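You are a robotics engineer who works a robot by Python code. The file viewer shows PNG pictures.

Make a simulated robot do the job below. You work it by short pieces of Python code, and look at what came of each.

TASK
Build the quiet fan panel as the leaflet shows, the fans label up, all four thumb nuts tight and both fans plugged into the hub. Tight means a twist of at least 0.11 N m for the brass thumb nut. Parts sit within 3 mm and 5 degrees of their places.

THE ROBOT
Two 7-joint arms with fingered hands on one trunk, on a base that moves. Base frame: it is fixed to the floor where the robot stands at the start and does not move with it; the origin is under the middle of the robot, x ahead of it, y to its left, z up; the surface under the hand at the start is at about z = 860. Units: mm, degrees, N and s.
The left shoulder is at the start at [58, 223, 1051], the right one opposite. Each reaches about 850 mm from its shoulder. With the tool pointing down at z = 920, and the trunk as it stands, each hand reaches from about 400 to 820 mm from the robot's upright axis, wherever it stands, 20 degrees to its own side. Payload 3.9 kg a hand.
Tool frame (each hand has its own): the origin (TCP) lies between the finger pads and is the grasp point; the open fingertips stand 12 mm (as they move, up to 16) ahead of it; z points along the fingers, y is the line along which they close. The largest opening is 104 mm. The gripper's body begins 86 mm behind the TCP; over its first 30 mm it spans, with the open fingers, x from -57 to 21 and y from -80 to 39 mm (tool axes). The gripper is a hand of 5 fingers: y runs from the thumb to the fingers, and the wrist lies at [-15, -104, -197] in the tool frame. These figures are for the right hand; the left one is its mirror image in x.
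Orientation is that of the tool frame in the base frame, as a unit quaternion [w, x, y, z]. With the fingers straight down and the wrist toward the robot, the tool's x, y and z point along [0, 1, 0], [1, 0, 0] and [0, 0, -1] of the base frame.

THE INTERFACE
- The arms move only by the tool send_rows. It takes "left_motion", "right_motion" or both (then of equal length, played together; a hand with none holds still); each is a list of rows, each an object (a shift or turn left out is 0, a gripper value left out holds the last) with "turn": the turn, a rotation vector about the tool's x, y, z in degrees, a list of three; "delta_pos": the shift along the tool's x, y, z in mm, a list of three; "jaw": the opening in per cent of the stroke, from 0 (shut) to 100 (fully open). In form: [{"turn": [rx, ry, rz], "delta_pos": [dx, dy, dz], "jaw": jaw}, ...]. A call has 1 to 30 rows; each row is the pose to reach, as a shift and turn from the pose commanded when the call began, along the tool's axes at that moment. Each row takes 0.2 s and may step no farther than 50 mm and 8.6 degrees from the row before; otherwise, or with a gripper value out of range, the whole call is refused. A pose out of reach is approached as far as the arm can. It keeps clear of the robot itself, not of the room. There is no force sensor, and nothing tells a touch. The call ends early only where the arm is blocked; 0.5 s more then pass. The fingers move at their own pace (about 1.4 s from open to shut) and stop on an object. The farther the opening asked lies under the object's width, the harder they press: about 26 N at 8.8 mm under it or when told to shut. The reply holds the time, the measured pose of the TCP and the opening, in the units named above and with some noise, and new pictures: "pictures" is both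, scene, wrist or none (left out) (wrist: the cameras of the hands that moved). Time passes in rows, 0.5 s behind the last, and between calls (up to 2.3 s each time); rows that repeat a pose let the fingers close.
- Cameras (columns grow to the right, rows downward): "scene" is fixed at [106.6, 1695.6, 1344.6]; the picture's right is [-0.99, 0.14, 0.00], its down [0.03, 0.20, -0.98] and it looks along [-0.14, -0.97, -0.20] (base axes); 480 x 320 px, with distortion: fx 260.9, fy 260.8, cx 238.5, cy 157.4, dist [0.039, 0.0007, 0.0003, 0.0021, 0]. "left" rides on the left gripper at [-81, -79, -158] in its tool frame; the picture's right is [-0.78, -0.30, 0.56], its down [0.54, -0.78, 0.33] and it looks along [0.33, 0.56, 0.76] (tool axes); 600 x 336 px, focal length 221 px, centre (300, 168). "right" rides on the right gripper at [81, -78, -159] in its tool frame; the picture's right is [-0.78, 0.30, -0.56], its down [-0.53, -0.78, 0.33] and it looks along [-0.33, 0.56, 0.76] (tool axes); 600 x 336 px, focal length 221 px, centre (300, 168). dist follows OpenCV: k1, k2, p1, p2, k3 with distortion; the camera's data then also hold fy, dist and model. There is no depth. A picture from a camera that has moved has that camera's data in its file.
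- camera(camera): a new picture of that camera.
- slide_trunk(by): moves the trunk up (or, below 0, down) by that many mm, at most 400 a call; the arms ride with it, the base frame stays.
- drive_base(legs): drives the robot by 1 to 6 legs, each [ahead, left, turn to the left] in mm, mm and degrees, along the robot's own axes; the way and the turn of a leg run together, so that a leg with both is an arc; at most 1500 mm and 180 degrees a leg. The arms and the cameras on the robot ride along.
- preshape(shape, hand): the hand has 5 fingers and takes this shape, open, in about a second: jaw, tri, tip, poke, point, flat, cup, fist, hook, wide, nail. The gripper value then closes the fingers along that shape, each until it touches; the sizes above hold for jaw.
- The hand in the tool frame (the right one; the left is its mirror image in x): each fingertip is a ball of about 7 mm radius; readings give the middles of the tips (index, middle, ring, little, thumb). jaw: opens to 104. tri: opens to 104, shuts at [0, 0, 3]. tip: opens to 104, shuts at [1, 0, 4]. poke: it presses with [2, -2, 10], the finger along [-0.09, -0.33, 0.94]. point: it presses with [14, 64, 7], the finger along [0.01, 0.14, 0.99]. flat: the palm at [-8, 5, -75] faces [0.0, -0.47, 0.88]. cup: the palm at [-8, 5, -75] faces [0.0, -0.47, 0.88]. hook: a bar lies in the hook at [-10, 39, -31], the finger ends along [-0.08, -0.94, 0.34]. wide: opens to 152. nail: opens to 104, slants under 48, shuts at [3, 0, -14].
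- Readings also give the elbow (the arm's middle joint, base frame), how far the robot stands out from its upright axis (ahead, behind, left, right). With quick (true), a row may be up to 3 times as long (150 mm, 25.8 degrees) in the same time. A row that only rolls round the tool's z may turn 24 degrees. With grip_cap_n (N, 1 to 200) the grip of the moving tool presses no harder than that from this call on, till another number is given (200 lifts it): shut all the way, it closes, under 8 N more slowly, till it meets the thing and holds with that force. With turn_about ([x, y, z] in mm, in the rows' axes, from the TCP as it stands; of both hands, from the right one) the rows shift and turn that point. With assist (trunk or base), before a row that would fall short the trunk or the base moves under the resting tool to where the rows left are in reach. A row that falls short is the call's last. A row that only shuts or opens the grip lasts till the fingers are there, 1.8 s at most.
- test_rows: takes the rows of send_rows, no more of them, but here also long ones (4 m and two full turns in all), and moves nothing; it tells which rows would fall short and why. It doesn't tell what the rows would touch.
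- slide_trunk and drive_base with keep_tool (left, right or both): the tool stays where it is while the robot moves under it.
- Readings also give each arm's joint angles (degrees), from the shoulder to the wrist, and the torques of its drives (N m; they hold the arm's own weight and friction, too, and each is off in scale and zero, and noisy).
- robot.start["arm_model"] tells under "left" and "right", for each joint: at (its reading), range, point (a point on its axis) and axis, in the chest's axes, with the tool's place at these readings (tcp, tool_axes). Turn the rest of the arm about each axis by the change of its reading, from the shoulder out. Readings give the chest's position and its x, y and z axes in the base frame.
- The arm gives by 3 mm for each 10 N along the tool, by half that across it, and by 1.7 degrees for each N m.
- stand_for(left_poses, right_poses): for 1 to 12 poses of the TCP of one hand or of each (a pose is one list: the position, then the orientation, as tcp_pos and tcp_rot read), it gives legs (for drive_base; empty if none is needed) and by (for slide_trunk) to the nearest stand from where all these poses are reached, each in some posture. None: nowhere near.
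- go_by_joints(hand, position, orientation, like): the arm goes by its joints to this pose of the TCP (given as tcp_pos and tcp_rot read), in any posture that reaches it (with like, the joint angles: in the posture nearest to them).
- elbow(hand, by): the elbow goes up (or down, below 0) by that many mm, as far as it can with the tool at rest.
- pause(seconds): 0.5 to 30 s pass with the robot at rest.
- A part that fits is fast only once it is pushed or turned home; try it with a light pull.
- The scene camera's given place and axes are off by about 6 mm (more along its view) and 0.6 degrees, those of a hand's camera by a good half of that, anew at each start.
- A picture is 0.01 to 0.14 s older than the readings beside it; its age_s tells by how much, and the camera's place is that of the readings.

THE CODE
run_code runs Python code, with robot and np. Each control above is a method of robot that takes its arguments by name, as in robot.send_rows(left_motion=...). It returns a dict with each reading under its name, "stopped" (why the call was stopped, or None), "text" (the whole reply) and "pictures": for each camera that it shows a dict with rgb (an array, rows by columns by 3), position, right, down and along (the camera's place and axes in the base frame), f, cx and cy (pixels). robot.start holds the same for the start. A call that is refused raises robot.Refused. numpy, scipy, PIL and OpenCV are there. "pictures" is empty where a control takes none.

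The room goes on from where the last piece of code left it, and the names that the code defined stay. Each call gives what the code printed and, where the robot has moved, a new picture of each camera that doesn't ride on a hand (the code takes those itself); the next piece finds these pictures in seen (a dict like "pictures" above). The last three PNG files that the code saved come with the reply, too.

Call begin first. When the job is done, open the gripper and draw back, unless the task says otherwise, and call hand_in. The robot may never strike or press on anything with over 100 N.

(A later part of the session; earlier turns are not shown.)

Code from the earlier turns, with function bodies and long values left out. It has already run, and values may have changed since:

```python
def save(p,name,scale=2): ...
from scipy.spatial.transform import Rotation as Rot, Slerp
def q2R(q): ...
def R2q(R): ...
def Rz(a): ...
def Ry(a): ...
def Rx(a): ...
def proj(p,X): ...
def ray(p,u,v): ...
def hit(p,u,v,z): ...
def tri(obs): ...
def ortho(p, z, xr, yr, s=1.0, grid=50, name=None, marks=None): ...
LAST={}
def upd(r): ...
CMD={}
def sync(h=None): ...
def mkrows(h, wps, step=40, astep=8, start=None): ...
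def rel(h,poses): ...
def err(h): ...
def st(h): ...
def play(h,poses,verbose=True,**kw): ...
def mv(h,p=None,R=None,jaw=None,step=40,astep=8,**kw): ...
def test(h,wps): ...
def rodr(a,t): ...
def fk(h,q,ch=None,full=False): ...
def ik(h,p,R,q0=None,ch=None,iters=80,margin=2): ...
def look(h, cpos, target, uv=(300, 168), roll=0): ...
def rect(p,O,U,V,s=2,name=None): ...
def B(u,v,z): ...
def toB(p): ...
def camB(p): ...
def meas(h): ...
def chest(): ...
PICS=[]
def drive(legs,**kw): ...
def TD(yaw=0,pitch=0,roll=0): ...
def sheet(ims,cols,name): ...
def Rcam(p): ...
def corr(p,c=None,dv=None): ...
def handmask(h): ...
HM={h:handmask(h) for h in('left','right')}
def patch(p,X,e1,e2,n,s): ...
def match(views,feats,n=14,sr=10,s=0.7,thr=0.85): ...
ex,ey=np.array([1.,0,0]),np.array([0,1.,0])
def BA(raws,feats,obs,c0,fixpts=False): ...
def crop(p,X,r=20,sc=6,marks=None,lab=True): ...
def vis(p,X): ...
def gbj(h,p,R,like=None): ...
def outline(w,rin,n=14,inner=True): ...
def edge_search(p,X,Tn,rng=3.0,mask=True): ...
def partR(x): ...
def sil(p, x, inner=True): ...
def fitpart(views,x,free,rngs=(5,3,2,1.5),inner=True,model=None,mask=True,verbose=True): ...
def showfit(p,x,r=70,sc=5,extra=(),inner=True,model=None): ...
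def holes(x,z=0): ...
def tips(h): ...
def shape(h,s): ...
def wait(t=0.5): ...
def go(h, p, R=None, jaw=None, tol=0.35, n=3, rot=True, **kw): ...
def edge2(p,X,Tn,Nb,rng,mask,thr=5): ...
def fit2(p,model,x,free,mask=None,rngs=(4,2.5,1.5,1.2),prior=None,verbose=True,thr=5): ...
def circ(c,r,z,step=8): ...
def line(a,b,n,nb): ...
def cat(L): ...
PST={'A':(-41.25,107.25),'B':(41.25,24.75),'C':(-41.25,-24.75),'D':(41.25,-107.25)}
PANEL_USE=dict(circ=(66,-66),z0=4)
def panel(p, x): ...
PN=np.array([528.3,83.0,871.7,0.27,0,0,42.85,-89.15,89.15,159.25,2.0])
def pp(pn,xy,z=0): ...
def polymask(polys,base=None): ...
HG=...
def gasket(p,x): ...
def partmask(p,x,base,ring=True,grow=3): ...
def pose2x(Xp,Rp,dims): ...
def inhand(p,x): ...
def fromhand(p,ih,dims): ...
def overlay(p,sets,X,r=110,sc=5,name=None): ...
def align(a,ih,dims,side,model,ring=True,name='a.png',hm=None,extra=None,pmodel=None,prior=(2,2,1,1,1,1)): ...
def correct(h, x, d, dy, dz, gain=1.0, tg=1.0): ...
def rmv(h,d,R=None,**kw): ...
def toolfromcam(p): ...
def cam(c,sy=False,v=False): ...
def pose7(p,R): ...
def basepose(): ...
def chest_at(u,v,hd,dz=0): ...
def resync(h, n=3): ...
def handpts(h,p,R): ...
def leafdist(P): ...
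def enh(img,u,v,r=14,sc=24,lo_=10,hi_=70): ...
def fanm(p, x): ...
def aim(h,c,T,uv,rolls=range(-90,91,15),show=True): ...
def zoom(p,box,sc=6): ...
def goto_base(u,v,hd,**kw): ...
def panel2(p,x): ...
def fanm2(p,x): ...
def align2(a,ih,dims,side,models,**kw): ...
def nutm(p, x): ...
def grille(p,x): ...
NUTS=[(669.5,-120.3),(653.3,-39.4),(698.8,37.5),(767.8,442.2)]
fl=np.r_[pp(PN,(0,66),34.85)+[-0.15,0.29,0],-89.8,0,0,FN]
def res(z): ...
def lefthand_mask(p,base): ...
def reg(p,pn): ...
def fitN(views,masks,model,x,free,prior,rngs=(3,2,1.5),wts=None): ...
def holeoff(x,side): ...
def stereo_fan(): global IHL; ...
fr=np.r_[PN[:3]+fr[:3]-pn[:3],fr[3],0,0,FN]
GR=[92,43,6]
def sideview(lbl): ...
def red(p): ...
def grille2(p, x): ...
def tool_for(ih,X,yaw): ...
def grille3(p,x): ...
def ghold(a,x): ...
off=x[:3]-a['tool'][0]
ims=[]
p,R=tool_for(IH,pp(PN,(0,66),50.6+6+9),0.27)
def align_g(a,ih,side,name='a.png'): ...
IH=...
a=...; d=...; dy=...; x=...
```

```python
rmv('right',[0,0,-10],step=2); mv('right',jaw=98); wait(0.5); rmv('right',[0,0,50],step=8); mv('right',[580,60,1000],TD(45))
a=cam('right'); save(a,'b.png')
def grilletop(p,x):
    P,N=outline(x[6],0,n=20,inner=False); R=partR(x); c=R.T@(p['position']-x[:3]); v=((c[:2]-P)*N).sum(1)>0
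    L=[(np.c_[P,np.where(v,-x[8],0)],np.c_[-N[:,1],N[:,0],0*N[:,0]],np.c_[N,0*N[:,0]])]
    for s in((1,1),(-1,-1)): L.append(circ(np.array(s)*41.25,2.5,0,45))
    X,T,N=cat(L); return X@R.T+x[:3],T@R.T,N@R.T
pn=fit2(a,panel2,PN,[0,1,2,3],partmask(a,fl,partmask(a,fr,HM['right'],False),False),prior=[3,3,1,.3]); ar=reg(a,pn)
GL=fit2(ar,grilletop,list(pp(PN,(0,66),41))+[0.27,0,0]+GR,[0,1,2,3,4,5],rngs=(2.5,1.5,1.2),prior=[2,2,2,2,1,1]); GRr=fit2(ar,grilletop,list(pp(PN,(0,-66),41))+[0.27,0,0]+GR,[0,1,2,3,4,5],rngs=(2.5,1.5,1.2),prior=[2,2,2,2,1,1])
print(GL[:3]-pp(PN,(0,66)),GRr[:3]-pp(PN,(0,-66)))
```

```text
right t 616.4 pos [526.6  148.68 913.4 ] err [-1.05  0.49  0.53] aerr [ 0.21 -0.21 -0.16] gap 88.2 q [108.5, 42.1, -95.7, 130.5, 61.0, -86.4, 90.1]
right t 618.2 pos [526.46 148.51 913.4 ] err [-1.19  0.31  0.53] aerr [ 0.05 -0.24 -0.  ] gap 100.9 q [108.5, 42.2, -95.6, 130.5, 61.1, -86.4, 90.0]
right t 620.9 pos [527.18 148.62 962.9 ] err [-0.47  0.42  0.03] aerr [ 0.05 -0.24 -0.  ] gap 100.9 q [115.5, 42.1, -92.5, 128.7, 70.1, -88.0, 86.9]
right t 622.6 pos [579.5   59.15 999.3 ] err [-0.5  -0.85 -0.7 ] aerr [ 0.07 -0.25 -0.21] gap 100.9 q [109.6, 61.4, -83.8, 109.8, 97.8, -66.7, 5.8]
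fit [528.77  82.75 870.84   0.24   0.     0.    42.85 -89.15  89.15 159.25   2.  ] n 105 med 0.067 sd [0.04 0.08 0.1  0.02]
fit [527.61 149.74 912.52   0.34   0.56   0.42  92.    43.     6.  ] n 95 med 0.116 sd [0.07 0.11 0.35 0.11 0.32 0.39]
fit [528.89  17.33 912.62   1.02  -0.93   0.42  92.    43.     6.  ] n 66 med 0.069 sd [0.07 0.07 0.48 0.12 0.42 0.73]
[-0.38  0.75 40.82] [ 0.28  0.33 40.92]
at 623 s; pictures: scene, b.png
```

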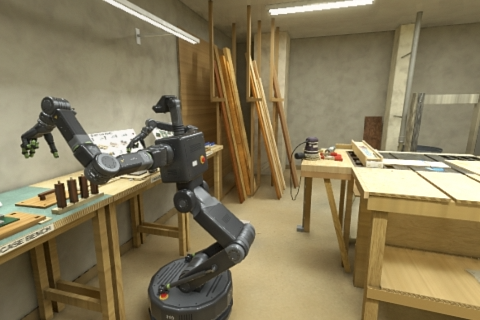

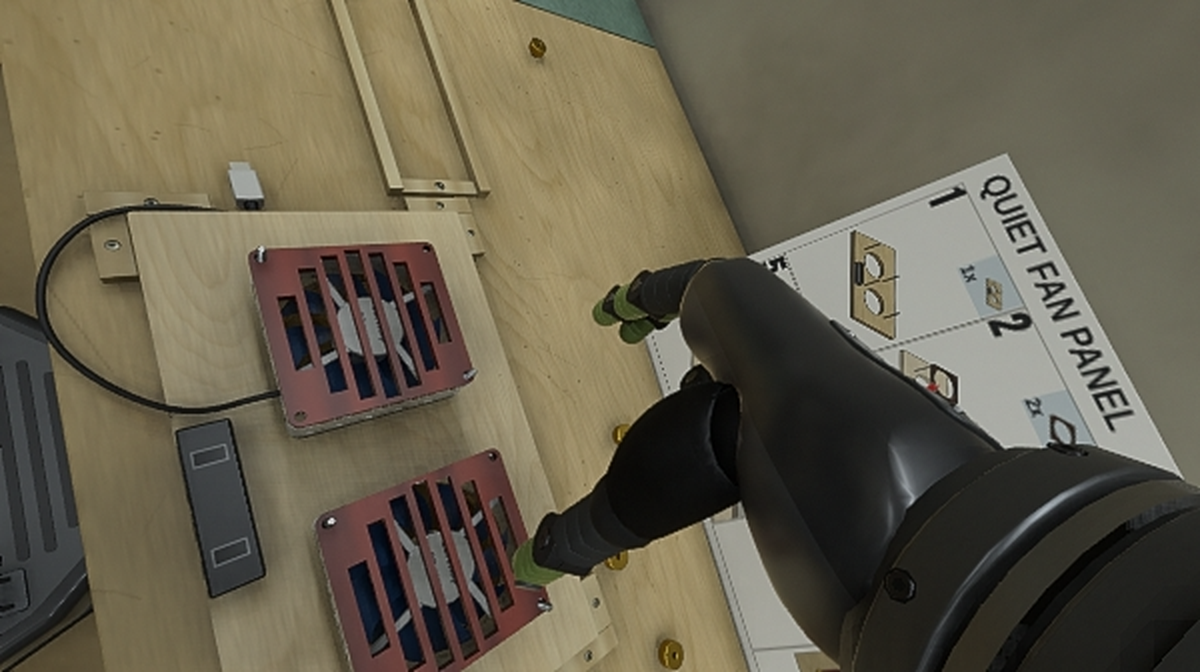

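```python
SP={k:pp(PN,v,50.6) for k,v in PST.items()}; print(SP)
def yawrange(h,p,ch,q0):
    out=[]
    q1,e=ik(h,p,TD(45),q0,ch)
    for sg in(1,-1):
        q=q1.copy(); y=45; zmin=2000; mx=0
        while abs(y-45)<140:
            qn,e=ik(h,p,TD(y+10*sg),q,ch,margin=8,iters=40)
            if e>1 or abs(qn-q).max()>35: break
            mx=max(mx,abs(qn-q).max()); q=qn;y+=10*sg; zmin=min(zmin,fk(h,q,ch,True)[2][3][2])
        out.append((y,int(zmin),int(mx)))
    return out
for du,dv in [(-480,60),(-480,160),(-480,260),(-540,160),(-540,260),(-430,200)]:
    p=np.r_[SP['C'][:2],930]; print(du,dv,yawrange('right',p,chest_at(p[0]+du,p[1]+dv,0),[105,40,-80,100,90,-70,10]))
```

```text
{'A': array([486.55, 190.05, 922.3 ]), 'B': array([569.43, 107.94, 922.3 ]), 'C': array([487.17,  58.06, 922.3 ]), 'D': array([570.05, -24.05, 922.3 ])}
-480 60 [(185, 1052, 15), (-95, 1094, 13)]
-480 160 [(185, 1054, 14), (-95, 1083, 14)]
-480 260 [(185, 1059, 14), (-95, 1079, 14)]
-540 160 [(155, 1055, 21), (-95, 1081, 14)]
-540 260 [(145, 1059, 22), (-95, 1077, 14)]
-430 200 [(185, 1057, 14), (-95, 1082, 14)]
at 623 s; pictures: none, as the robot has not moved
```

```python
ALL=np.ones((336,600),np.uint8)
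NT=[9,2,8]
def nut_hole(p,X0,r=3.5):
    # centroid of the dark hole near the projection of X0
    g=p['rgb'].astype(float)[...,:2].mean(2); u,v=proj(p,X0)
    for it in range(3):
        us,vs=np.meshgrid(np.arange(int(u)-6,int(u)+7),np.arange(int(v)-6,int(v)+7)); m=np.hypot(us+.5-u,vs+.5-v)<r+(1 if it==0 else 0)
        G=g[vs,us]; w=np.clip(np.percentile(G[m],60)-G,0,None)*m; w=w**1.5
        u,v=((us+.5)*w).sum()/w.sum(),((vs+.5)*w).sum()/w.sum()
    return u,v
def find_nut(a,xy,z=871.7):
    x=fit2(a,nutm,[*xy,z,0,0,0,8.9,2,7.5],[0,1],mask=ALL,rngs=(4,2.5,1.5),prior=[3,3],verbose=False)
    u,v=nut_hole(a,x[:3]); return x,hit(a,u,v,z)
def pick_nut(xy,yaw=45,h='right'):
    mv(h,[*xy,940],TD(yaw),jaw=38,verbose=False); mv(h,[*xy,905],step=12,verbose=False); wait(0.5)
    a=cam(h,v=True); x,Xh=find_nut(a,xy); off=x[:3]-a['tool'][0]; print('nut',x[:3],Xh,'off',off); i0=crop(a,x[:3],30,8,[x[:3],Xh])
    rmv(h,[off[0],off[1],off[2]+0.5],step=6,verbose=False)
    mv(h,jaw=8,grip_cap_n=200,verbose=False); wait(0.7); print(LAST[h+'_finger_gap'],np.array(LAST[h+'_fingertips'])[[0,1,4]].ravel())
    a=cam(h,v=True); i1=crop(a,a['tool'][0],30,8,[a['tool'][0]])
    rmv(h,[0,0,24],step=6,verbose=False); b=cam(h,v=True); print(np.array(LAST[h+'_fingertips'])[[0,1,4]].ravel())
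    sheet([i0,i1,crop(b,b['tool'][0],30,8,[b['tool'][0]])],3,'a.png'); return a,b
goto_base(110,300,18)
mv('right',[760,430,960],TD(45)); resync('right',2)
a1,b1=pick_nut(NUTS[3])
```

```text
base None [227.4, 221.1, -6.6] [112.65 296.49   0.  ]
(np.float64(112.65349310126558), np.float64(296.4880444336384), 18.4) elbows [  -3.53  841.89 1097.6 ] [ 475.33 -110.25 1123.4 ]
right t 627.1 pos [759.06 430.09 959.9 ] err [-0.94  0.09 -0.1 ] aerr [-0.13 -0.09  0.11] gap 100.8 q [106.0, 25.3, -90.4, 72.3, 82.5, -60.9, 23.3]
resync [-1.18  1.06 -0.39] [-0.15 -0.07  0.14]
pic 195 tool [769.48 442.6  905.28] -cmd [1.68 0.4  0.28] [-0.16 -0.07  0.07]
nut [769.04 441.95 871.7 ] [768.77 441.86 871.7 ] off [ -0.43  -0.65 -33.58]
13.2 [  9.   11.2   2.7  -9.4  13.5   2.3   0.  -12.9   1.9]
pic 196 tool [767.9  442.28 871.19] -cmd [ 0.53  0.74 -0.73] [-0.09 -0.02  0.16]
pic 197 tool [766.98 442.35 896.36] -cmd [-0.39  0.81  0.44] [-0.13 -0.11  0.19]
[  9.   11.2   2.7  -7.9  13.3   3.3   0.  -12.9   1.9]
at 636 s; pictures: scene, a.png
```

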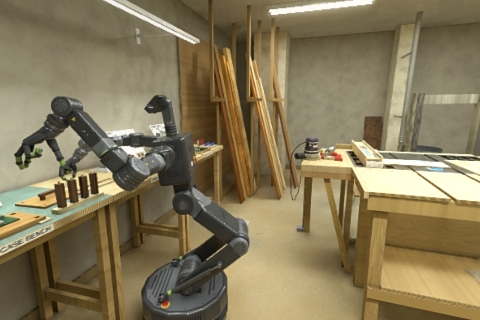

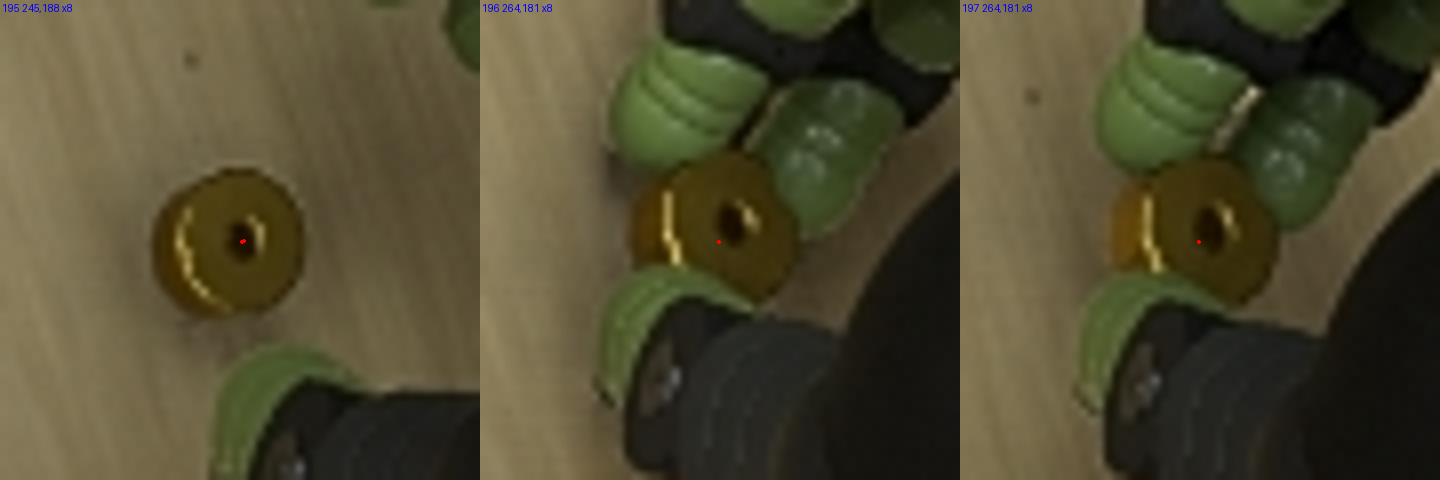

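```python
def nut_inhand(p,zt=0.3):
    tp,tR=p['tool']; u,v=nut_hole(p,tp+tR@np.array([0,1.5,zt])); d=tR.T@ray(p,u,v); c=tR.T@(p['position']-tp)
    return c+d*(zt-c[2])/d[2],(u,v)
print(nut_inhand(a1),nut_inhand(b1),nut_inhand(corr(PICS[83]) if False else PICS[84]))
mv('right',[700,380,1000],step=25,verbose=False); mv('right',[620,320,1000],step=30,verbose=False)
goto_base(50,240,0)
mv('right',np.r_[SP['A'][:2],960],TD(60),step=25); resync('right',2)
for c,uv in [([420,430,1040],(470,150)),([450,430,1060],(470,150)),([480,420,1080],(470,150))]:
    o=aim('left',c,SP['A'],uv,rolls=range(-120,121,15))
    for k in o[:5]:
        Q=handpts('left',k[2],k[3]); print('   ',k[1],np.linalg.norm(Q[:,:2]-SP['A'][:2],axis=1).min().round(),Q[:,1].max().round())
```

```text
(array([-0.88,  2.56,  0.3 ]), (np.float64(295.4067777412016), np.float64(209.24363245074022))) (array([-1. ,  2. ,  0.3]), (np.float64(295.3090820472192), np.float64(209.8697435300093))) (array([0.35, 0.3 , 0.3 ]), (np.float64(293.4900265613711), np.float64(210.86951899261916)))
base None [146.1, 196.7, -25.0] [ 49.28 240.02   0.  ]
(np.float64(49.28255560165898), np.float64(240.01526975042523), 0.0) elbows [ 111.71  792.57 1097.8 ] [ 308.76 -223.45 1141.  ]
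right t 643.7 pos [486.69 189.32 961.4 ] err [ 0.14 -0.73  1.4 ] aerr [ 0.13  0.34 -0.03] gap 12.3 q [105.1, 43.5, -84.3, 116.6, 90.8, -61.3, 15.8]
resync [ 0.43 -1.21  0.17] [ 0.16  0.18 -0.06]
51 -30 [490.94 359.4  872.53] [ 72.  70. -79. 126.  61. -27.  79.] minz 821 elbow [ 219.  766. 1027.]
51 -15 [519.71 359.98 887.63] [ 73.  68. -78. 122.  64. -22.  62.] minz 828 elbow [ 229.  761. 1025.]
54 -45 [459.8  354.72 864.47] [ 71.  71. -80. 131.  62. -33.  93.] minz 796 elbow [ 212.  769. 1029.]
56 0 [544.16 356.4  908.74] [ 75.  66. -78. 118.  72. -17.  42.] minz 843 elbow [ 241.  756. 1026.]
61 -60 [428.43 346.25 864.  ] [ 71.  72. -80. 135.  65. -38. 107.] minz 783 elbow [ 208.  771. 1030.]
    -30 160.0 525.0
    -15 164.0 529.0
    -45 153.0 519.0
    0 164.0 530.0
    -60 145.0 510.0
49 -30 [506.71 364.19 885.32] [ 74.  66. -75. 120.  83. -36.  58.] minz 832 elbow [ 239.  757. 1027.]
51 -15 [535.91 360.71 899.13] [ 75.  64. -74. 115.  87. -32.  39.] minz 844 elbow [ 251.  750. 1024.]
51 -45 [474.97 363.35 878.35] [ 74.  68. -75. 124.  82. -41.  74.] minz 809 elbow [ 228.  763. 1030.]
56 0 [560.61 353.15 918.86] [ 75.  61. -72. 111.  95. -29.  19.] minz 858 elbow [ 265.  742. 1021.]
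57 -60 [442.88 358.26 878.72] [ 74.  70. -75. 129.  83. -47.  90.] minz 798 elbow [ 222.  766. 1033.]
    -30 164.0 530.0
    -15 167.0 531.0
    -45 158.0 525.0
    0 165.0 529.0
    -60 152.0 519.0
47 -30 [523.97 363.53 898.51] [ 76.  60. -70. 112.  92. -48.  47.] minz 844 elbow [ 268.  741. 1023.]
48 -45 [492.13 366.56 892.76] [ 76.  63. -70. 117.  91. -53.  64.] minz 824 elbow [ 256.  748. 1027.]
51 -15 [553.06 355.9  910.84] [ 76.  57. -69. 107.  95. -44.  29.] minz 862 elbow [ 282.  730. 1018.]
53 -60 [459.7  364.8  893.98] [ 76.  65. -70. 122.  92. -59.  80.] minz 814 elbow [ 248.  753. 1030.]
58 0 [577.4  344.2  928.91] [ 77.  54. -67. 102. 100. -42.  10.] minz 874 elbow [ 297.  718. 1015.]
    -30 165.0 523.0
    -45 161.0 521.0
    -15 167.0 522.0
    -60 157.0 516.0
    0 164.0 518.0
at 645 s; pictures: scene
```

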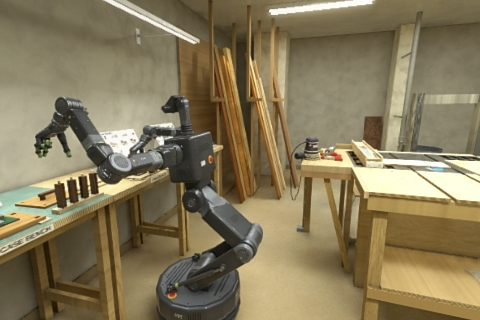

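```python
def search_view(h,T,azs,els,dists,uvs,minz=950,minel=1060,minr=150,n=6):
    out=[]
    for az in azs:
      for el in els:
        for dist in dists:
          for uv in uvs:
            for roll in range(-120,121,20):
                c=T+dist*(Rz(az)@Ry(-el)@ex); p,R=look(h,c,T,uv,roll); P=handpts(h,p,R)
                r=np.linalg.norm(P[:,:2]-T[:2],axis=1)
                if P[:,2].min()<minz or r.min()<minr or r[-2:].min()<minr+90 or leafdist(P).min()<60: continue
                ang=np.degrees(np.linalg.norm(Rot.from_matrix(R@CMD[h][1].T).as_rotvec()))
                if ang>110: continue
                q,e=ik(h,p,R); elb=fk(h,q,full=True)[2][3]
                if e>1 or elb[2]<minel or abs(q[5])<15: continue
                out.append((dist+el*2+ang*0.3,az,el,dist,uv,roll,p,R,q,elb))
    out.sort(key=lambda t:t[0])
    for o in out[:n]: print(o[1:6],o[6].round(),o[8].round(),o[9].round())
    return out
ov=search_view('left',SP['A'],[70,90,110],[25,35,45],[300,350],[(470,150),(440,230)])
```

```text
(110, 35, 350, (470, 150), 20) [ 536.  404. 1008.] [ 84.  72. -67. 122.  90. -34.  16.] [ 215.  772. 1061.]
(110, 45, 350, (470, 150), -20) [475. 416. 989.] [ 87.  71. -61. 130.  83. -66.  67.] [ 222.  769. 1068.]
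(110, 45, 350, (470, 150), 0) [ 512.  407. 1009.] [ 88.  67. -61. 124.  83. -60.  45.] [ 242.  760. 1066.]
(110, 45, 350, (440, 230), -20) [ 506.  379. 1011.] [ 84.  71. -64. 132.  68. -48.  81.] [ 221.  769. 1061.]
(110, 45, 350, (470, 150), 20) [ 540.  389. 1037.] [ 88.  62. -59. 118.  86. -55.  24.] [ 267.  747. 1065.]
(70, 45, 350, (470, 150), -120) [ 429.  384. 1042.] [ 129.   50. -107.  101.  139.  -93.  110.] [ 293.  705. 1193.]
at 645 s; pictures: none, as the robot has not moved
```

```python
HN=polymask([[(282,190),(290,165),(312,138),(350,124),(387,124),(500,212),(600,232),(600,336),(415,336),(368,258),(340,274),(315,272),(280,262),(276,228),(284,215)]])
STK=[np.r_[pp(PN,(0,s),41),0.27,0,0,92,43,41] for s in(66,-66)]
def regp(a,hm=None,v=False):
    m=HN if hm is None else hm
    for y in STK: m=partmask(a,y,m,False,2)
    pn=fit2(a,panel2,PN,[0,1,2,3],m,prior=[2,2,1,.2],verbose=v); return reg(a,pn)
def nut_off(key,nh,v=True):
    a=regp(cam('right'),v=v); tp,tR=a['tool']; X=tp+tR@nh; d=X+[0,0,-12]-SP[key]
    print('nut bottom - stud tip',d,'tool-cmd',tp-CMD['right'][0],'ih',nut_inhand(a)[0]); return a,d
NH=np.array([-1,1.9,0.3])
R=TD(100); mv('right',SP['A']+[0,0,20]-R@NH,R,step=10)
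a,d=nut_off('A',NH); ims=[crop(a,SP['A'],40,8,[SP['A']])]
rmv('right',[-d[0],-d[1],3-d[2]],step=3)
a,d=nut_off('A',NH); ims.append(crop(a,SP['A'],40,8,[SP['A']])); sheet(ims,2,'a.png'); save(a,'b.png')
```

```text
right t 646.8 pos [485.46 188.42 943.  ] err [-0.43  0.41  0.4 ] aerr [-0.11 -0.03  0.3 ] gap 11.8 q [96.9, 38.1, -78.7, 101.3, 114.4, -71.1, -38.8]
fit [529.47  84.64 870.32   0.31   0.     0.    42.85 -89.15  89.15 159.25   2.  ] n 43 med 0.059 sd [0.21 0.24 0.19 0.11]
nut bottom - stud tip [0.32 0.16 8.31] tool-cmd [0.33 0.16 0.3 ] ih [-1.06  2.67  0.3 ]
right t 647.7 pos [485.18 188.07 937.6 ] err [-0.39  0.22  0.31] aerr [-0.   -0.    0.07] gap 11.8 q [96.4, 38.3, -78.9, 101.7, 113.8, -70.7, -38.7]
fit [528.1   83.96 871.29   0.24   0.     0.    42.85 -89.15  89.15 159.25   2.  ] n 43 med 0.052 sd [0.18 0.23 0.17 0.1 ]
nut bottom - stud tip [-0.26 -0.54  3.38] tool-cmd [ 0.07 -0.38  0.68] ih [-1.08  2.66  0.3 ]
at 648 s; pictures: scene, a.png, b.png
```

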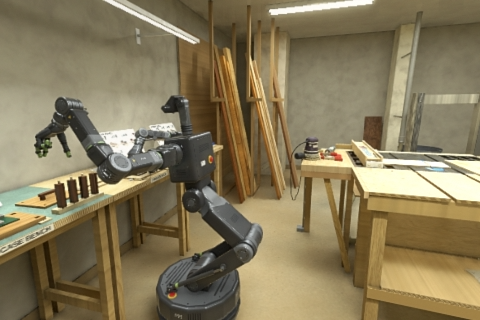

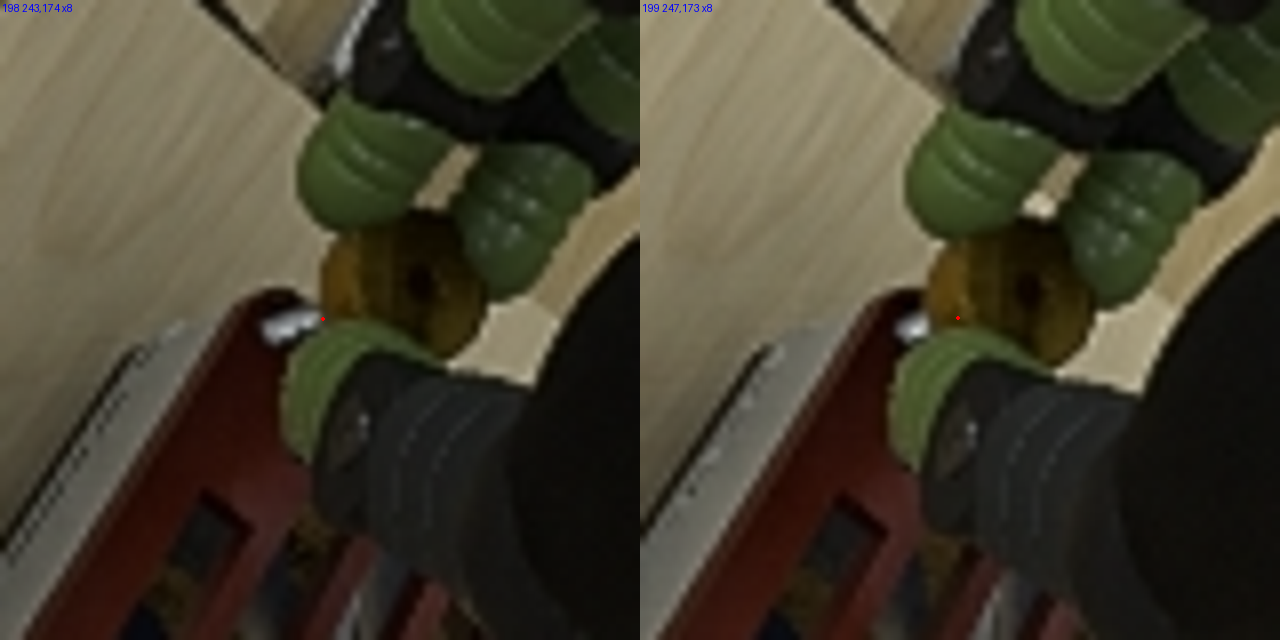

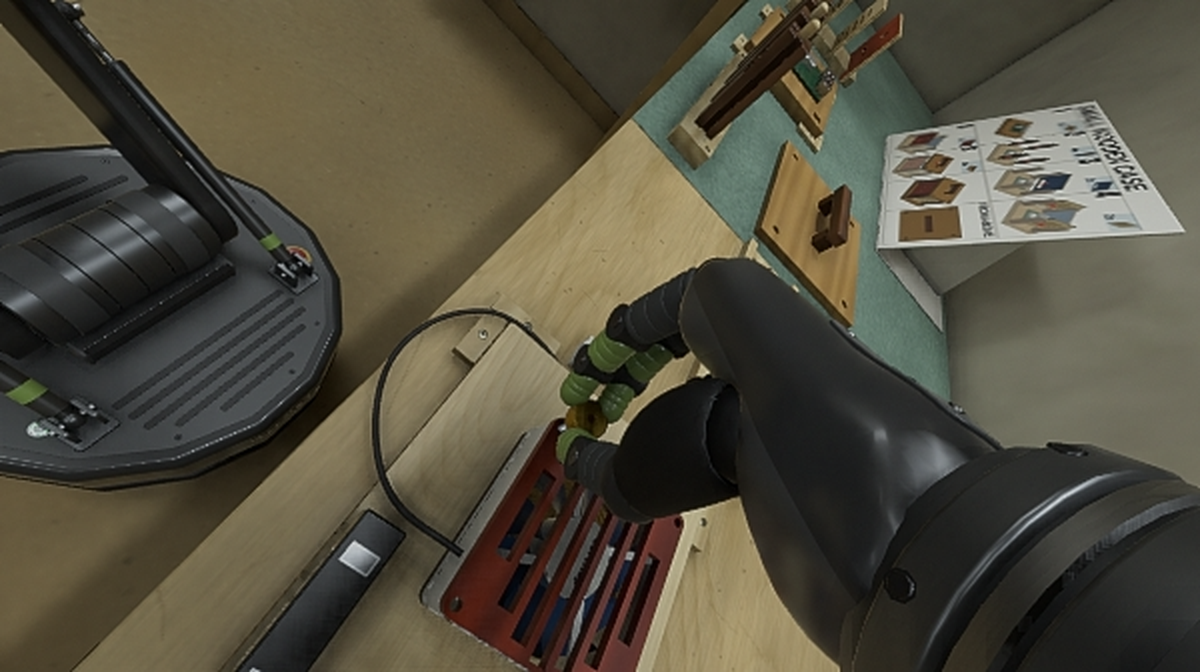

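```python
import inspect
NH=np.array([-1.05,2.3,0.3])
a,d=nut_off('A',NH)
save(a,'a.png'); 
crop(a,SP['A'],35,8,[SP['A']]).save('b.png')
st('right'); print(np.array(LAST['right_fingertips'])); print(LAST.keys()); print(LAST['text'])
```

```text
fit [528.09  83.94 871.3    0.23   0.     0.    42.85 -89.15  89.15 159.25   2.  ] n 43 med 0.053 sd [0.18 0.23 0.17 0.1 ]
nut bottom - stud tip [-0.27 -0.12  3.36] tool-cmd [ 0.07 -0.37  0.67] ih [-1.06  2.67  0.3 ]
right t 647.7 pos [485.18 188.07 937.6 ] err [-0.39  0.22  0.31] aerr [-0.   -0.    0.07] gap 11.8 q [96.4, 38.3, -78.9, 101.7, 113.8, -70.7, -38.7]
[[  8.4   9.7   3.6]
 [ -9.5  12.1   3.6]
 [-25.3  -5.3 -66.5]
 [-37.2  -5.1 -70. ]
 [  0.5 -12.4   2.1]]
dict_keys(['stopped', 'text', 'time_s', 'left_tcp_pos', 'left_tcp_rot', 'left_finger_gap', 'left_shape', 'left_fingertips', 'left_joint angles', 'left_joint torques', 'left_elbow', 'right_tcp_pos', 'right_tcp_rot', 'right_finger_gap', 'right_shape', 'right_fingertips', 'right_joint angles', 'right_joint torques', 'right_elbow', 'trunk travel left (down, up)', 'robot x, y, heading', 'stands out', 'chest position', 'chest axes', 'arm_model', 'taken', "right joints allow a turn about the tool's z of", "left joints allow a turn about the tool's z of"])
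taken
at 648 s; pictures: a.png, b.png
```

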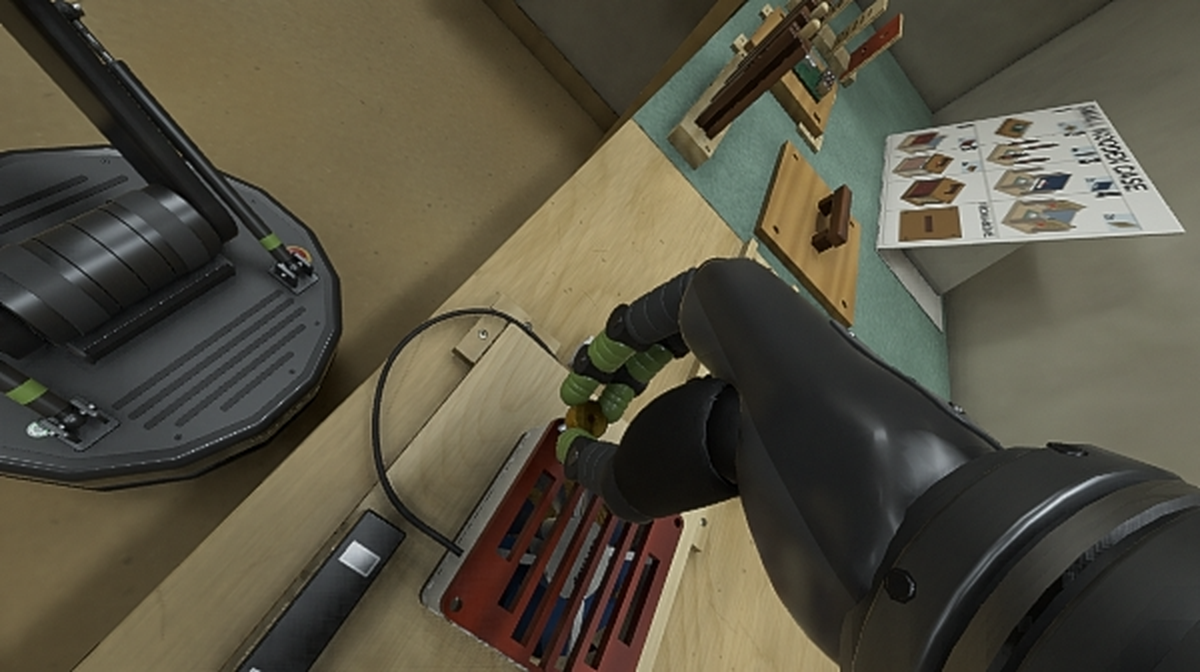

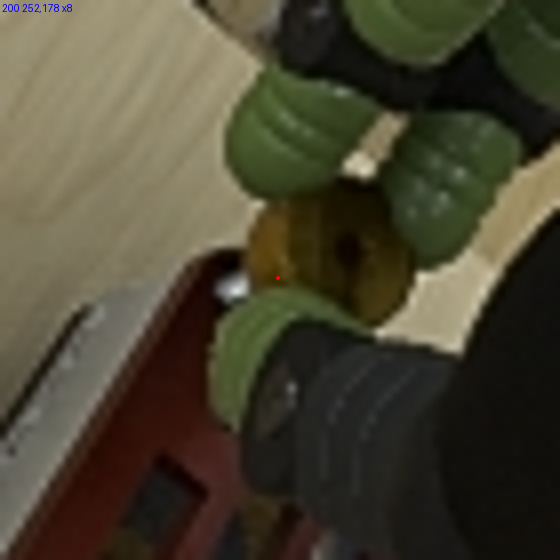

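```python
def nutpose(key,yaw,z,nh,off=(0,0)):
    R=TD(yaw); p=np.array([SP[key][0]+off[0],SP[key][1]+off[1],0.])-R@np.array([nh[0],nh[1],0]); p[2]=z; return p,R
print(nutpose('A',100,937.3,NH)[0],CMD['right'][0])
def tq(n=3):
    T=[]
    for i in range(n):
        p=robot.camera(camera='right'); T.append(p['right_joint torques'])
    return np.mean(T,0)
print(tq())
p,R=nutpose('A',100,934.5,NH); mv('right',p,R,step=1.5); print(tq())
p,R=nutpose('A',100,932.5,NH); mv('right',p,R,step=1); print(tq())
a,d=nut_off('A',NH); print(np.array(LAST['right_fingertips'])[[0,1,4]].ravel())
crop(a,SP['A'],35,8,[SP['A']]).save('b.png')
print(LAST["right joints allow a turn about the tool's z of"])
```

```text
[485.91 187.61 937.3 ] [485.57 187.85 937.29]
Traceback (most recent call last):
  File "code118", line 9, in <module>
    print(tq())
          ~~^^
  File "code118", line 7, in tq
    p=robot.camera(camera='right'); T.append(p['right_joint torques'])
                                             ~^^^^^^^^^^^^^^^^^^^^^^^
KeyError: 'right_joint torques'
at 648 s; pictures: none, as the robot has not moved
```

```python
def tq(h='right'): return np.array(LAST[h+'_joint torques'])
print(tq())
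p,R=nutpose('A',100,935.0,NH); mv('right',p,R,step=1.5); print(tq())
p,R=nutpose('A',100,932.5,NH); mv('right',p,R,step=1); print(tq())
a,d=nut_off('A',NH); print(np.array(LAST['right_fingertips'])[[0,1,4]].ravel())
crop(a,SP['A'],35,8,[SP['A']]).save('b.png')
print(LAST["right joints allow a turn about the tool's z of"])
```

```text
[14.34 -0.64  7.1   1.89  0.47  0.84 -0.04]
right t 648.7 pos [485.01 188.65 935.1 ] err [-0.9   1.04  0.1 ] aerr [-0.    0.    0.07] gap 11.8 q [96.1, 38.4, -78.9, 101.7, 113.7, -70.6, -38.9]
[14.57  0.35  7.54  1.38  0.56  0.7  -0.12]
right t 649.6 pos [485.5  186.89 932.9 ] err [-0.41 -0.71  0.4 ] aerr [-0.    0.    0.07] gap 11.8 q [95.9, 38.4, -79.0, 101.7, 113.5, -70.5, -39.0]
[14.19  0.42  7.22  1.23  0.3   0.66 -0.17]
fit [529.33  83.1  872.04   0.25   0.     0.    42.85 -89.15  89.15 159.25   2.  ] n 41 med 0.052 sd [0.19 0.25 0.17 0.1 ]
nut bottom - stud tip [ 0.07 -0.22 -0.72] tool-cmd [ 0.08 -0.23  1.38] ih [-1.78  2.64  0.3 ]
[  8.4   9.7   3.6  -9.5  12.1   3.6  -1.2 -12.7   1.7]
[220.0, -140.0]
at 650 s; pictures: scene, b.png
```

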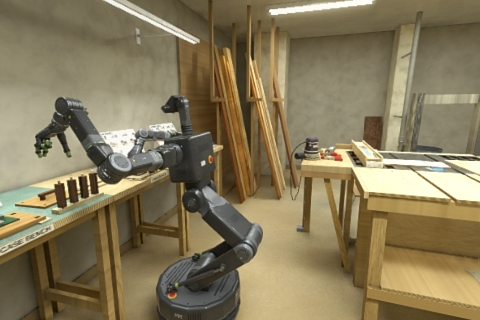

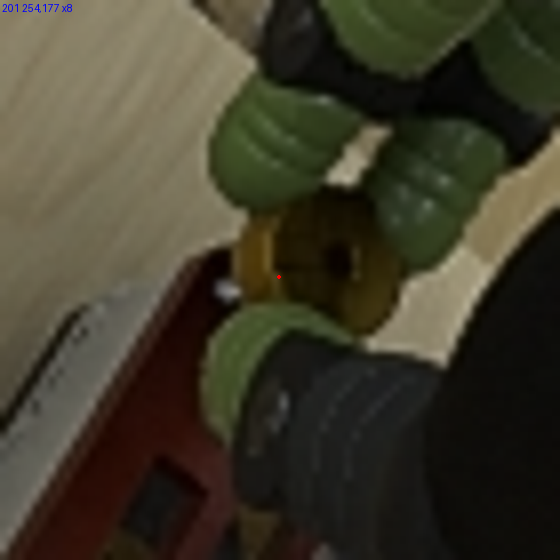

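```python
def nutlines(top,R=np.eye(3)):
    t=np.linspace(0,2*np.pi,60); C=np.c_[np.cos(t),np.sin(t),0*t]
    f=lambda r,z:(C*r+[0,0,z])@R.T+top
    return [(f(9,0),(255,0,0)),(f(2,0),(255,0,0)),(f(9,-8),(0,255,255)),(f(5,-12),(255,255,0))]
ims=[]
for i in (200,201):
    q=regp(PICS[i]); tp,tR=q['tool']; nh=nut_inhand(q)[0]; top=tp+tR@nh; print(i,top,top-SP['A'])
    ims.append(overlay(q,nutlines(top),SP['A'],22,14)); ims.append(overlay(q,[],SP['A'],22,14))
sheet(ims,2,'a.png')
```

```text
200 [486.22 190.3  937.66] [-0.32  0.24 15.36]
201 [487.28 190.29 933.58] [ 0.74  0.24 11.28]
at 650 s; pictures: a.png
```

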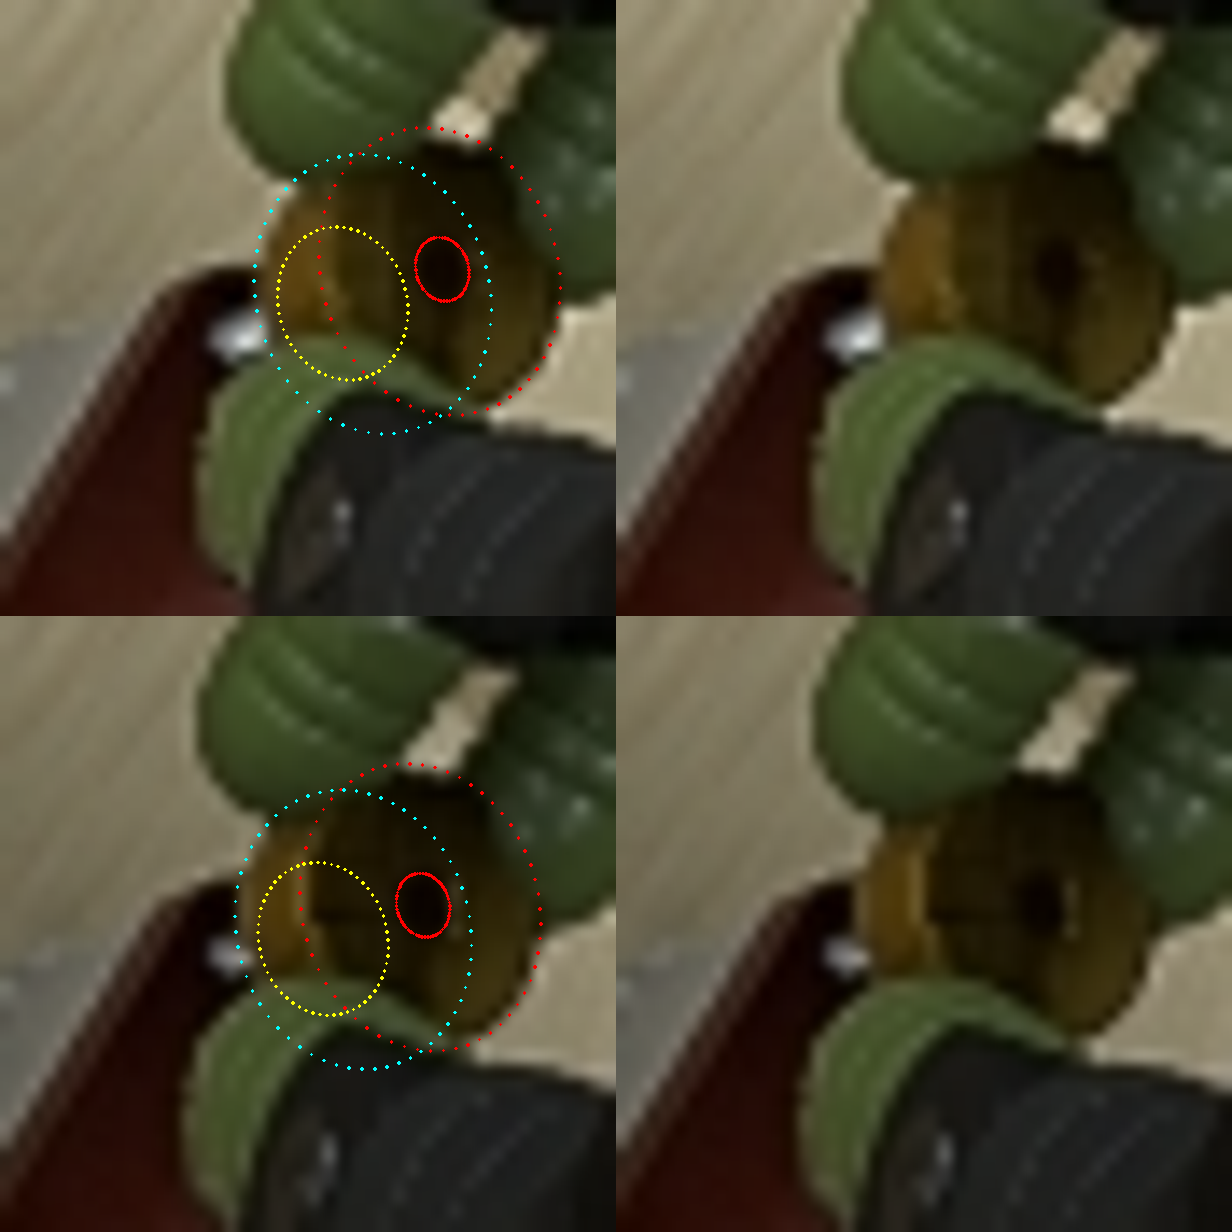

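```python
def turn(key,y0,y1,z0,z1,nh,off=(0,0),da=8,jaw=None,h='right',**kw):
    n=int(np.ceil(abs(y1-y0)/da)); P=[]
    for i in range(1,n+1):
        t=i/n; p,R=nutpose(key,y0+(y1-y0)*t,z0+(z1-z0)*t,nh,off); P.append((p,R,jaw))
    return play(h,P,**kw)
def ft(h='right'): return np.array(LAST[h+'_fingertips'])[[0,1,4]].ravel()
turn('A',100,30,932.5,932.3,NH); print(ft(),tq())
a,d=nut_off('A',NH); i0=crop(a,SP['A'],30,8,[SP['A']])
turn('A',30,-40,932.3,932.1,NH); print(ft(),tq())
a,d=nut_off('A',NH); i1=crop(a,SP['A'],30,8,[SP['A']])
sheet([i0,i1],2,'a.png'); save(a,'b.png')
print(LAST["right joints allow a turn about the tool's z of"],LAST['right_elbow'])
```

```text
right t 652.4 pos [483.6  189.09 933.9 ] err [-0.43 -0.72  1.6 ] aerr [-0.14 -0.44  0.11] gap 12.3 q [105.5, 39.7, -88.5, 125.8, 66.9, -71.9, 60.7]
[  8.4   9.7   3.6  -9.5  12.1   3.6  -0.4 -11.4   2. ] [12.76 -0.86  6.86  0.89 -0.45  0.39 -0.06]
fit [527.77  82.73 871.66   0.2    0.     0.    42.85 -89.15  89.15 159.25   2.  ] n 55 med 0.054 sd [0.3  0.11 0.99 0.06]
nut bottom - stud tip [-0.83  0.2  -1.77] tool-cmd [-0.83  0.2   0.52] ih [-1.5   2.46  0.3 ]
right t 654.7 pos [485.23 191.73 932.1 ] err [-0.23 -0.61  0.  ] aerr [-0.34 -0.12 -0.04] gap 10.7 q [112.4, 16.2, -95.5, 114.0, 76.2, -109.7, 133.0]
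[  9.    9.7   4.4  -9.3  12.2   3.2  -0.1 -13.5   3.1] [13.9  -0.29  6.35  0.23 -0.29 -0.4  -0.04]
fit [528.71  81.34 870.49   0.3    0.     0.    42.85 -89.15  89.15 159.25   2.  ] n 97 med 0.08 sd [0.1  0.06 0.15 0.04]
nut bottom - stud tip [-0.35  0.81 -2.32] tool-cmd [-0.35  0.81  0.17] ih [-1.    1.75  0.3 ]
[80.0, -280.0] [345.2, -220.6, 1159.4]
at 655 s; pictures: scene, a.png, b.png
```

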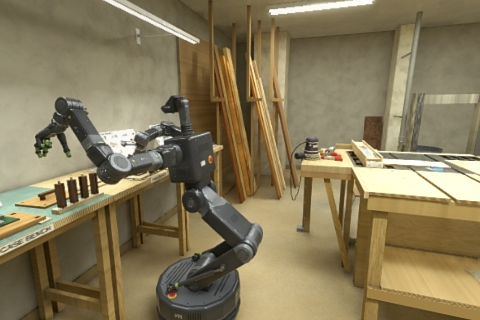

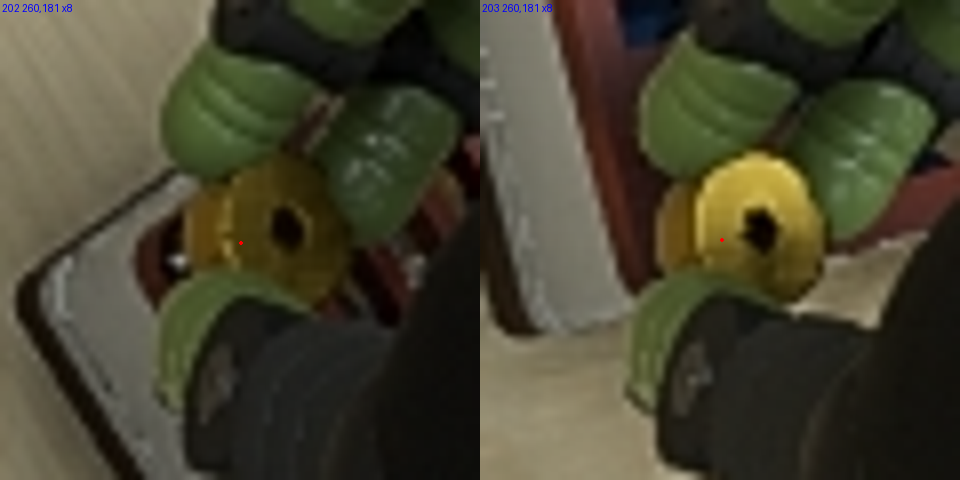

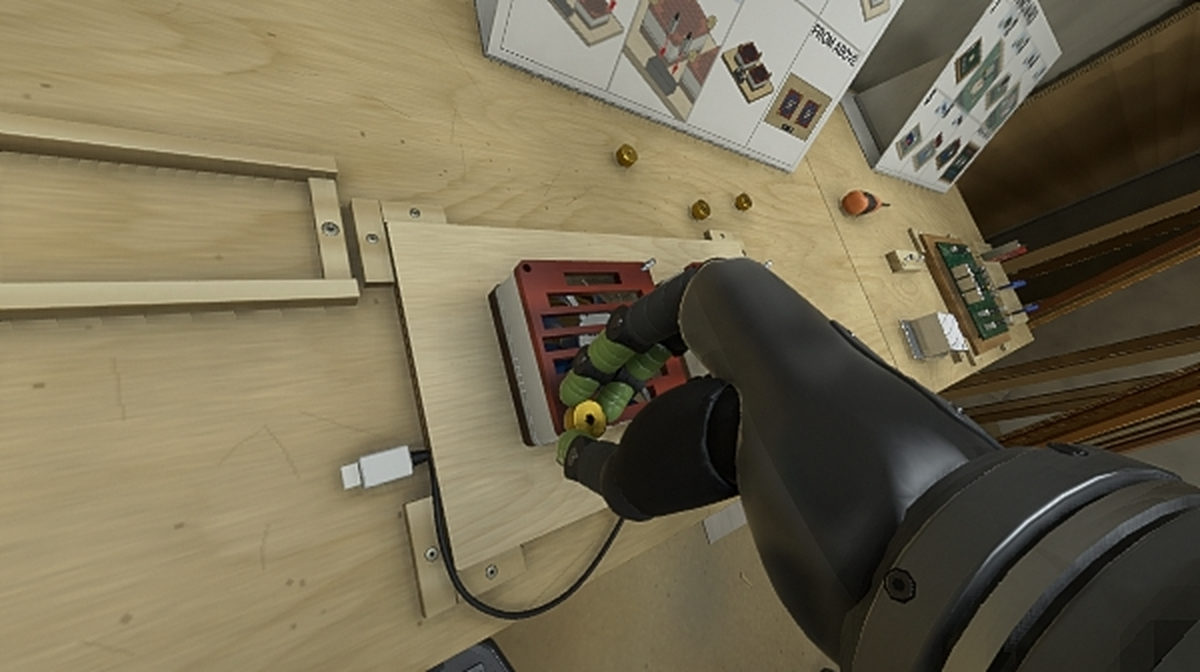

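```python
def nut_h(a,key,z0=934):
    # height of nut top assuming it is on the stud's axis; also lateral miss
    u,v=nut_hole(a,np.array([*SP[key][:2],z0])); d=ray(a,u,v); c=a['position']
    s=((SP[key][:2]-c[:2])@d[:2])/(d[:2]@d[:2]); X=c+s*d
    return X[2],np.linalg.norm(X[:2]-SP[key][:2]),(u,v)
print(nut_h(a,'A',932))
rmv('right',[0,0,3],step=1); print(ft(),tq())
b,d=nut_off('A',NH); print(nut_h(b,'A',933))
sheet([crop(a,SP['A'],30,8,[SP['A']]),crop(b,SP['A'],30,8,[SP['A']])],2,'a.png')
```

```text
(np.float64(930.1929685324549), np.float64(0.6589164913731963), (np.float64(295.22288575061805), np.float64(210.12362137081308)))
right t 655.9 pos [484.41 191.13 935.  ] err [-1.05 -1.21 -0.1 ] aerr [-0.43 -0.19 -0.04] gap 10.3 q [114.4, 15.9, -97.1, 113.9, 77.7, -108.2, 133.4]
[  9.1  10.8   4.   -8.   12.4   4.1  -0.1 -13.5   3.1] [13.7  -0.71  6.42 -0.31 -0.41 -0.04 -0.13]
fit [527.97  83.04 871.85   0.43   0.     0.    42.85 -89.15  89.15 159.25   2.  ] n 96 med 0.086 sd [0.1  0.06 0.17 0.04]
nut bottom - stud tip [-0.97  0.67  0.3 ] tool-cmd [-0.96  0.68 -0.22] ih [-0.71  1.64  0.3 ]
(np.float64(932.5404462733914), np.float64(1.1599596474347238), (np.float64(294.9235843640063), np.float64(210.0688371862638)))
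at 656 s; pictures: scene, a.png
```

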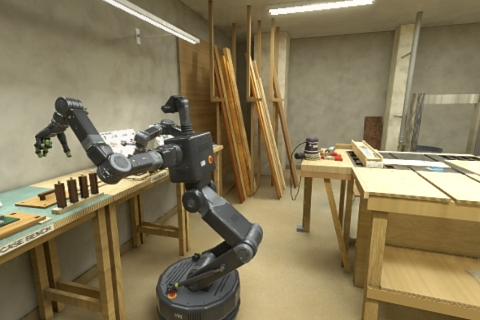

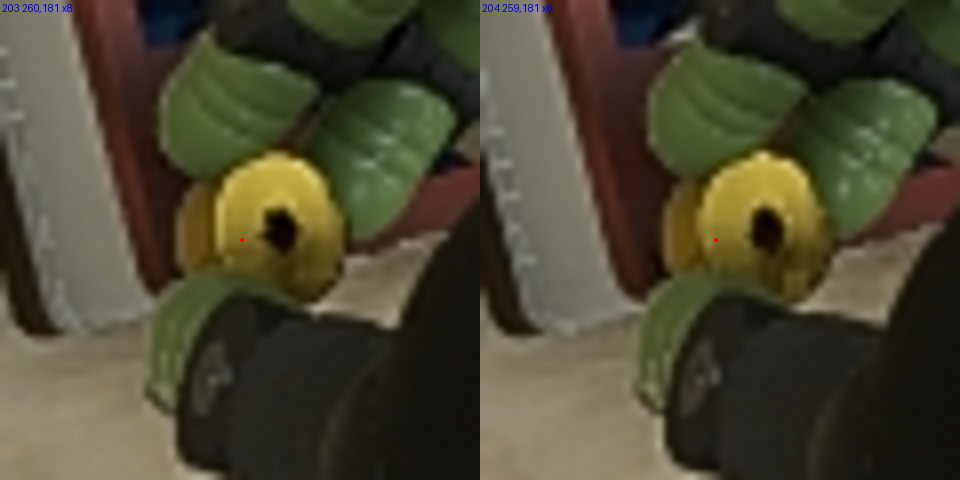

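```python
import cv2
def flow(a,b,pts,w=9):
    g=lambda p:cv2.cvtColor(p['rgb'],cv2.COLOR_RGB2GRAY)
    P=np.array(pts,np.float32).reshape(-1,1,2)
    Q,s,e=cv2.calcOpticalFlowPyrLK(g(a),g(b),P,None,winSize=(2*w+1,2*w+1),maxLevel=1,criteria=(3,50,0.001))
    return (Q-P).reshape(-1,2)
pts={'cleat screw L':(186,119),'cleat screw back':(207,106),'rack screw':(165,115),'cleat front':(216,277),'cleat front2':(245,286),'plug':(185,235),'nut2':(313,77),'panel corner':(195,112),'fan corner far':(248,146),'fan corner near':(266,220),'grille hole':(263,134),'stud B':(325,132),'slot':(278,150),'nut':(295,210)}
F=flow(a,b,list(pts.values()),6)
for k,f in zip(pts,F): print(k,f)
sheet([zoom(a,(150,60,360,310),3),zoom(b,(150,60,360,310),3)],2,'a.png')
```

```text
cleat screw L [-1.1   0.85]
cleat screw back [-1.04  0.86]
rack screw [-0.95  0.89]
cleat front [-1.03 -0.54]
cleat front2 [-1.3  -0.66]
plug [-0.64 -0.21]
nut2 [-1.44  0.51]
panel corner [-1.06  0.9 ]
fan corner far [-1.29  0.48]
fan corner near [-1.37 -0.15]
grille hole [-1.41  0.67]
stud B [-1.89  0.48]
slot [-1.46  0.5 ]
nut [-0.33 -0.21]
at 656 s; pictures: a.png
```

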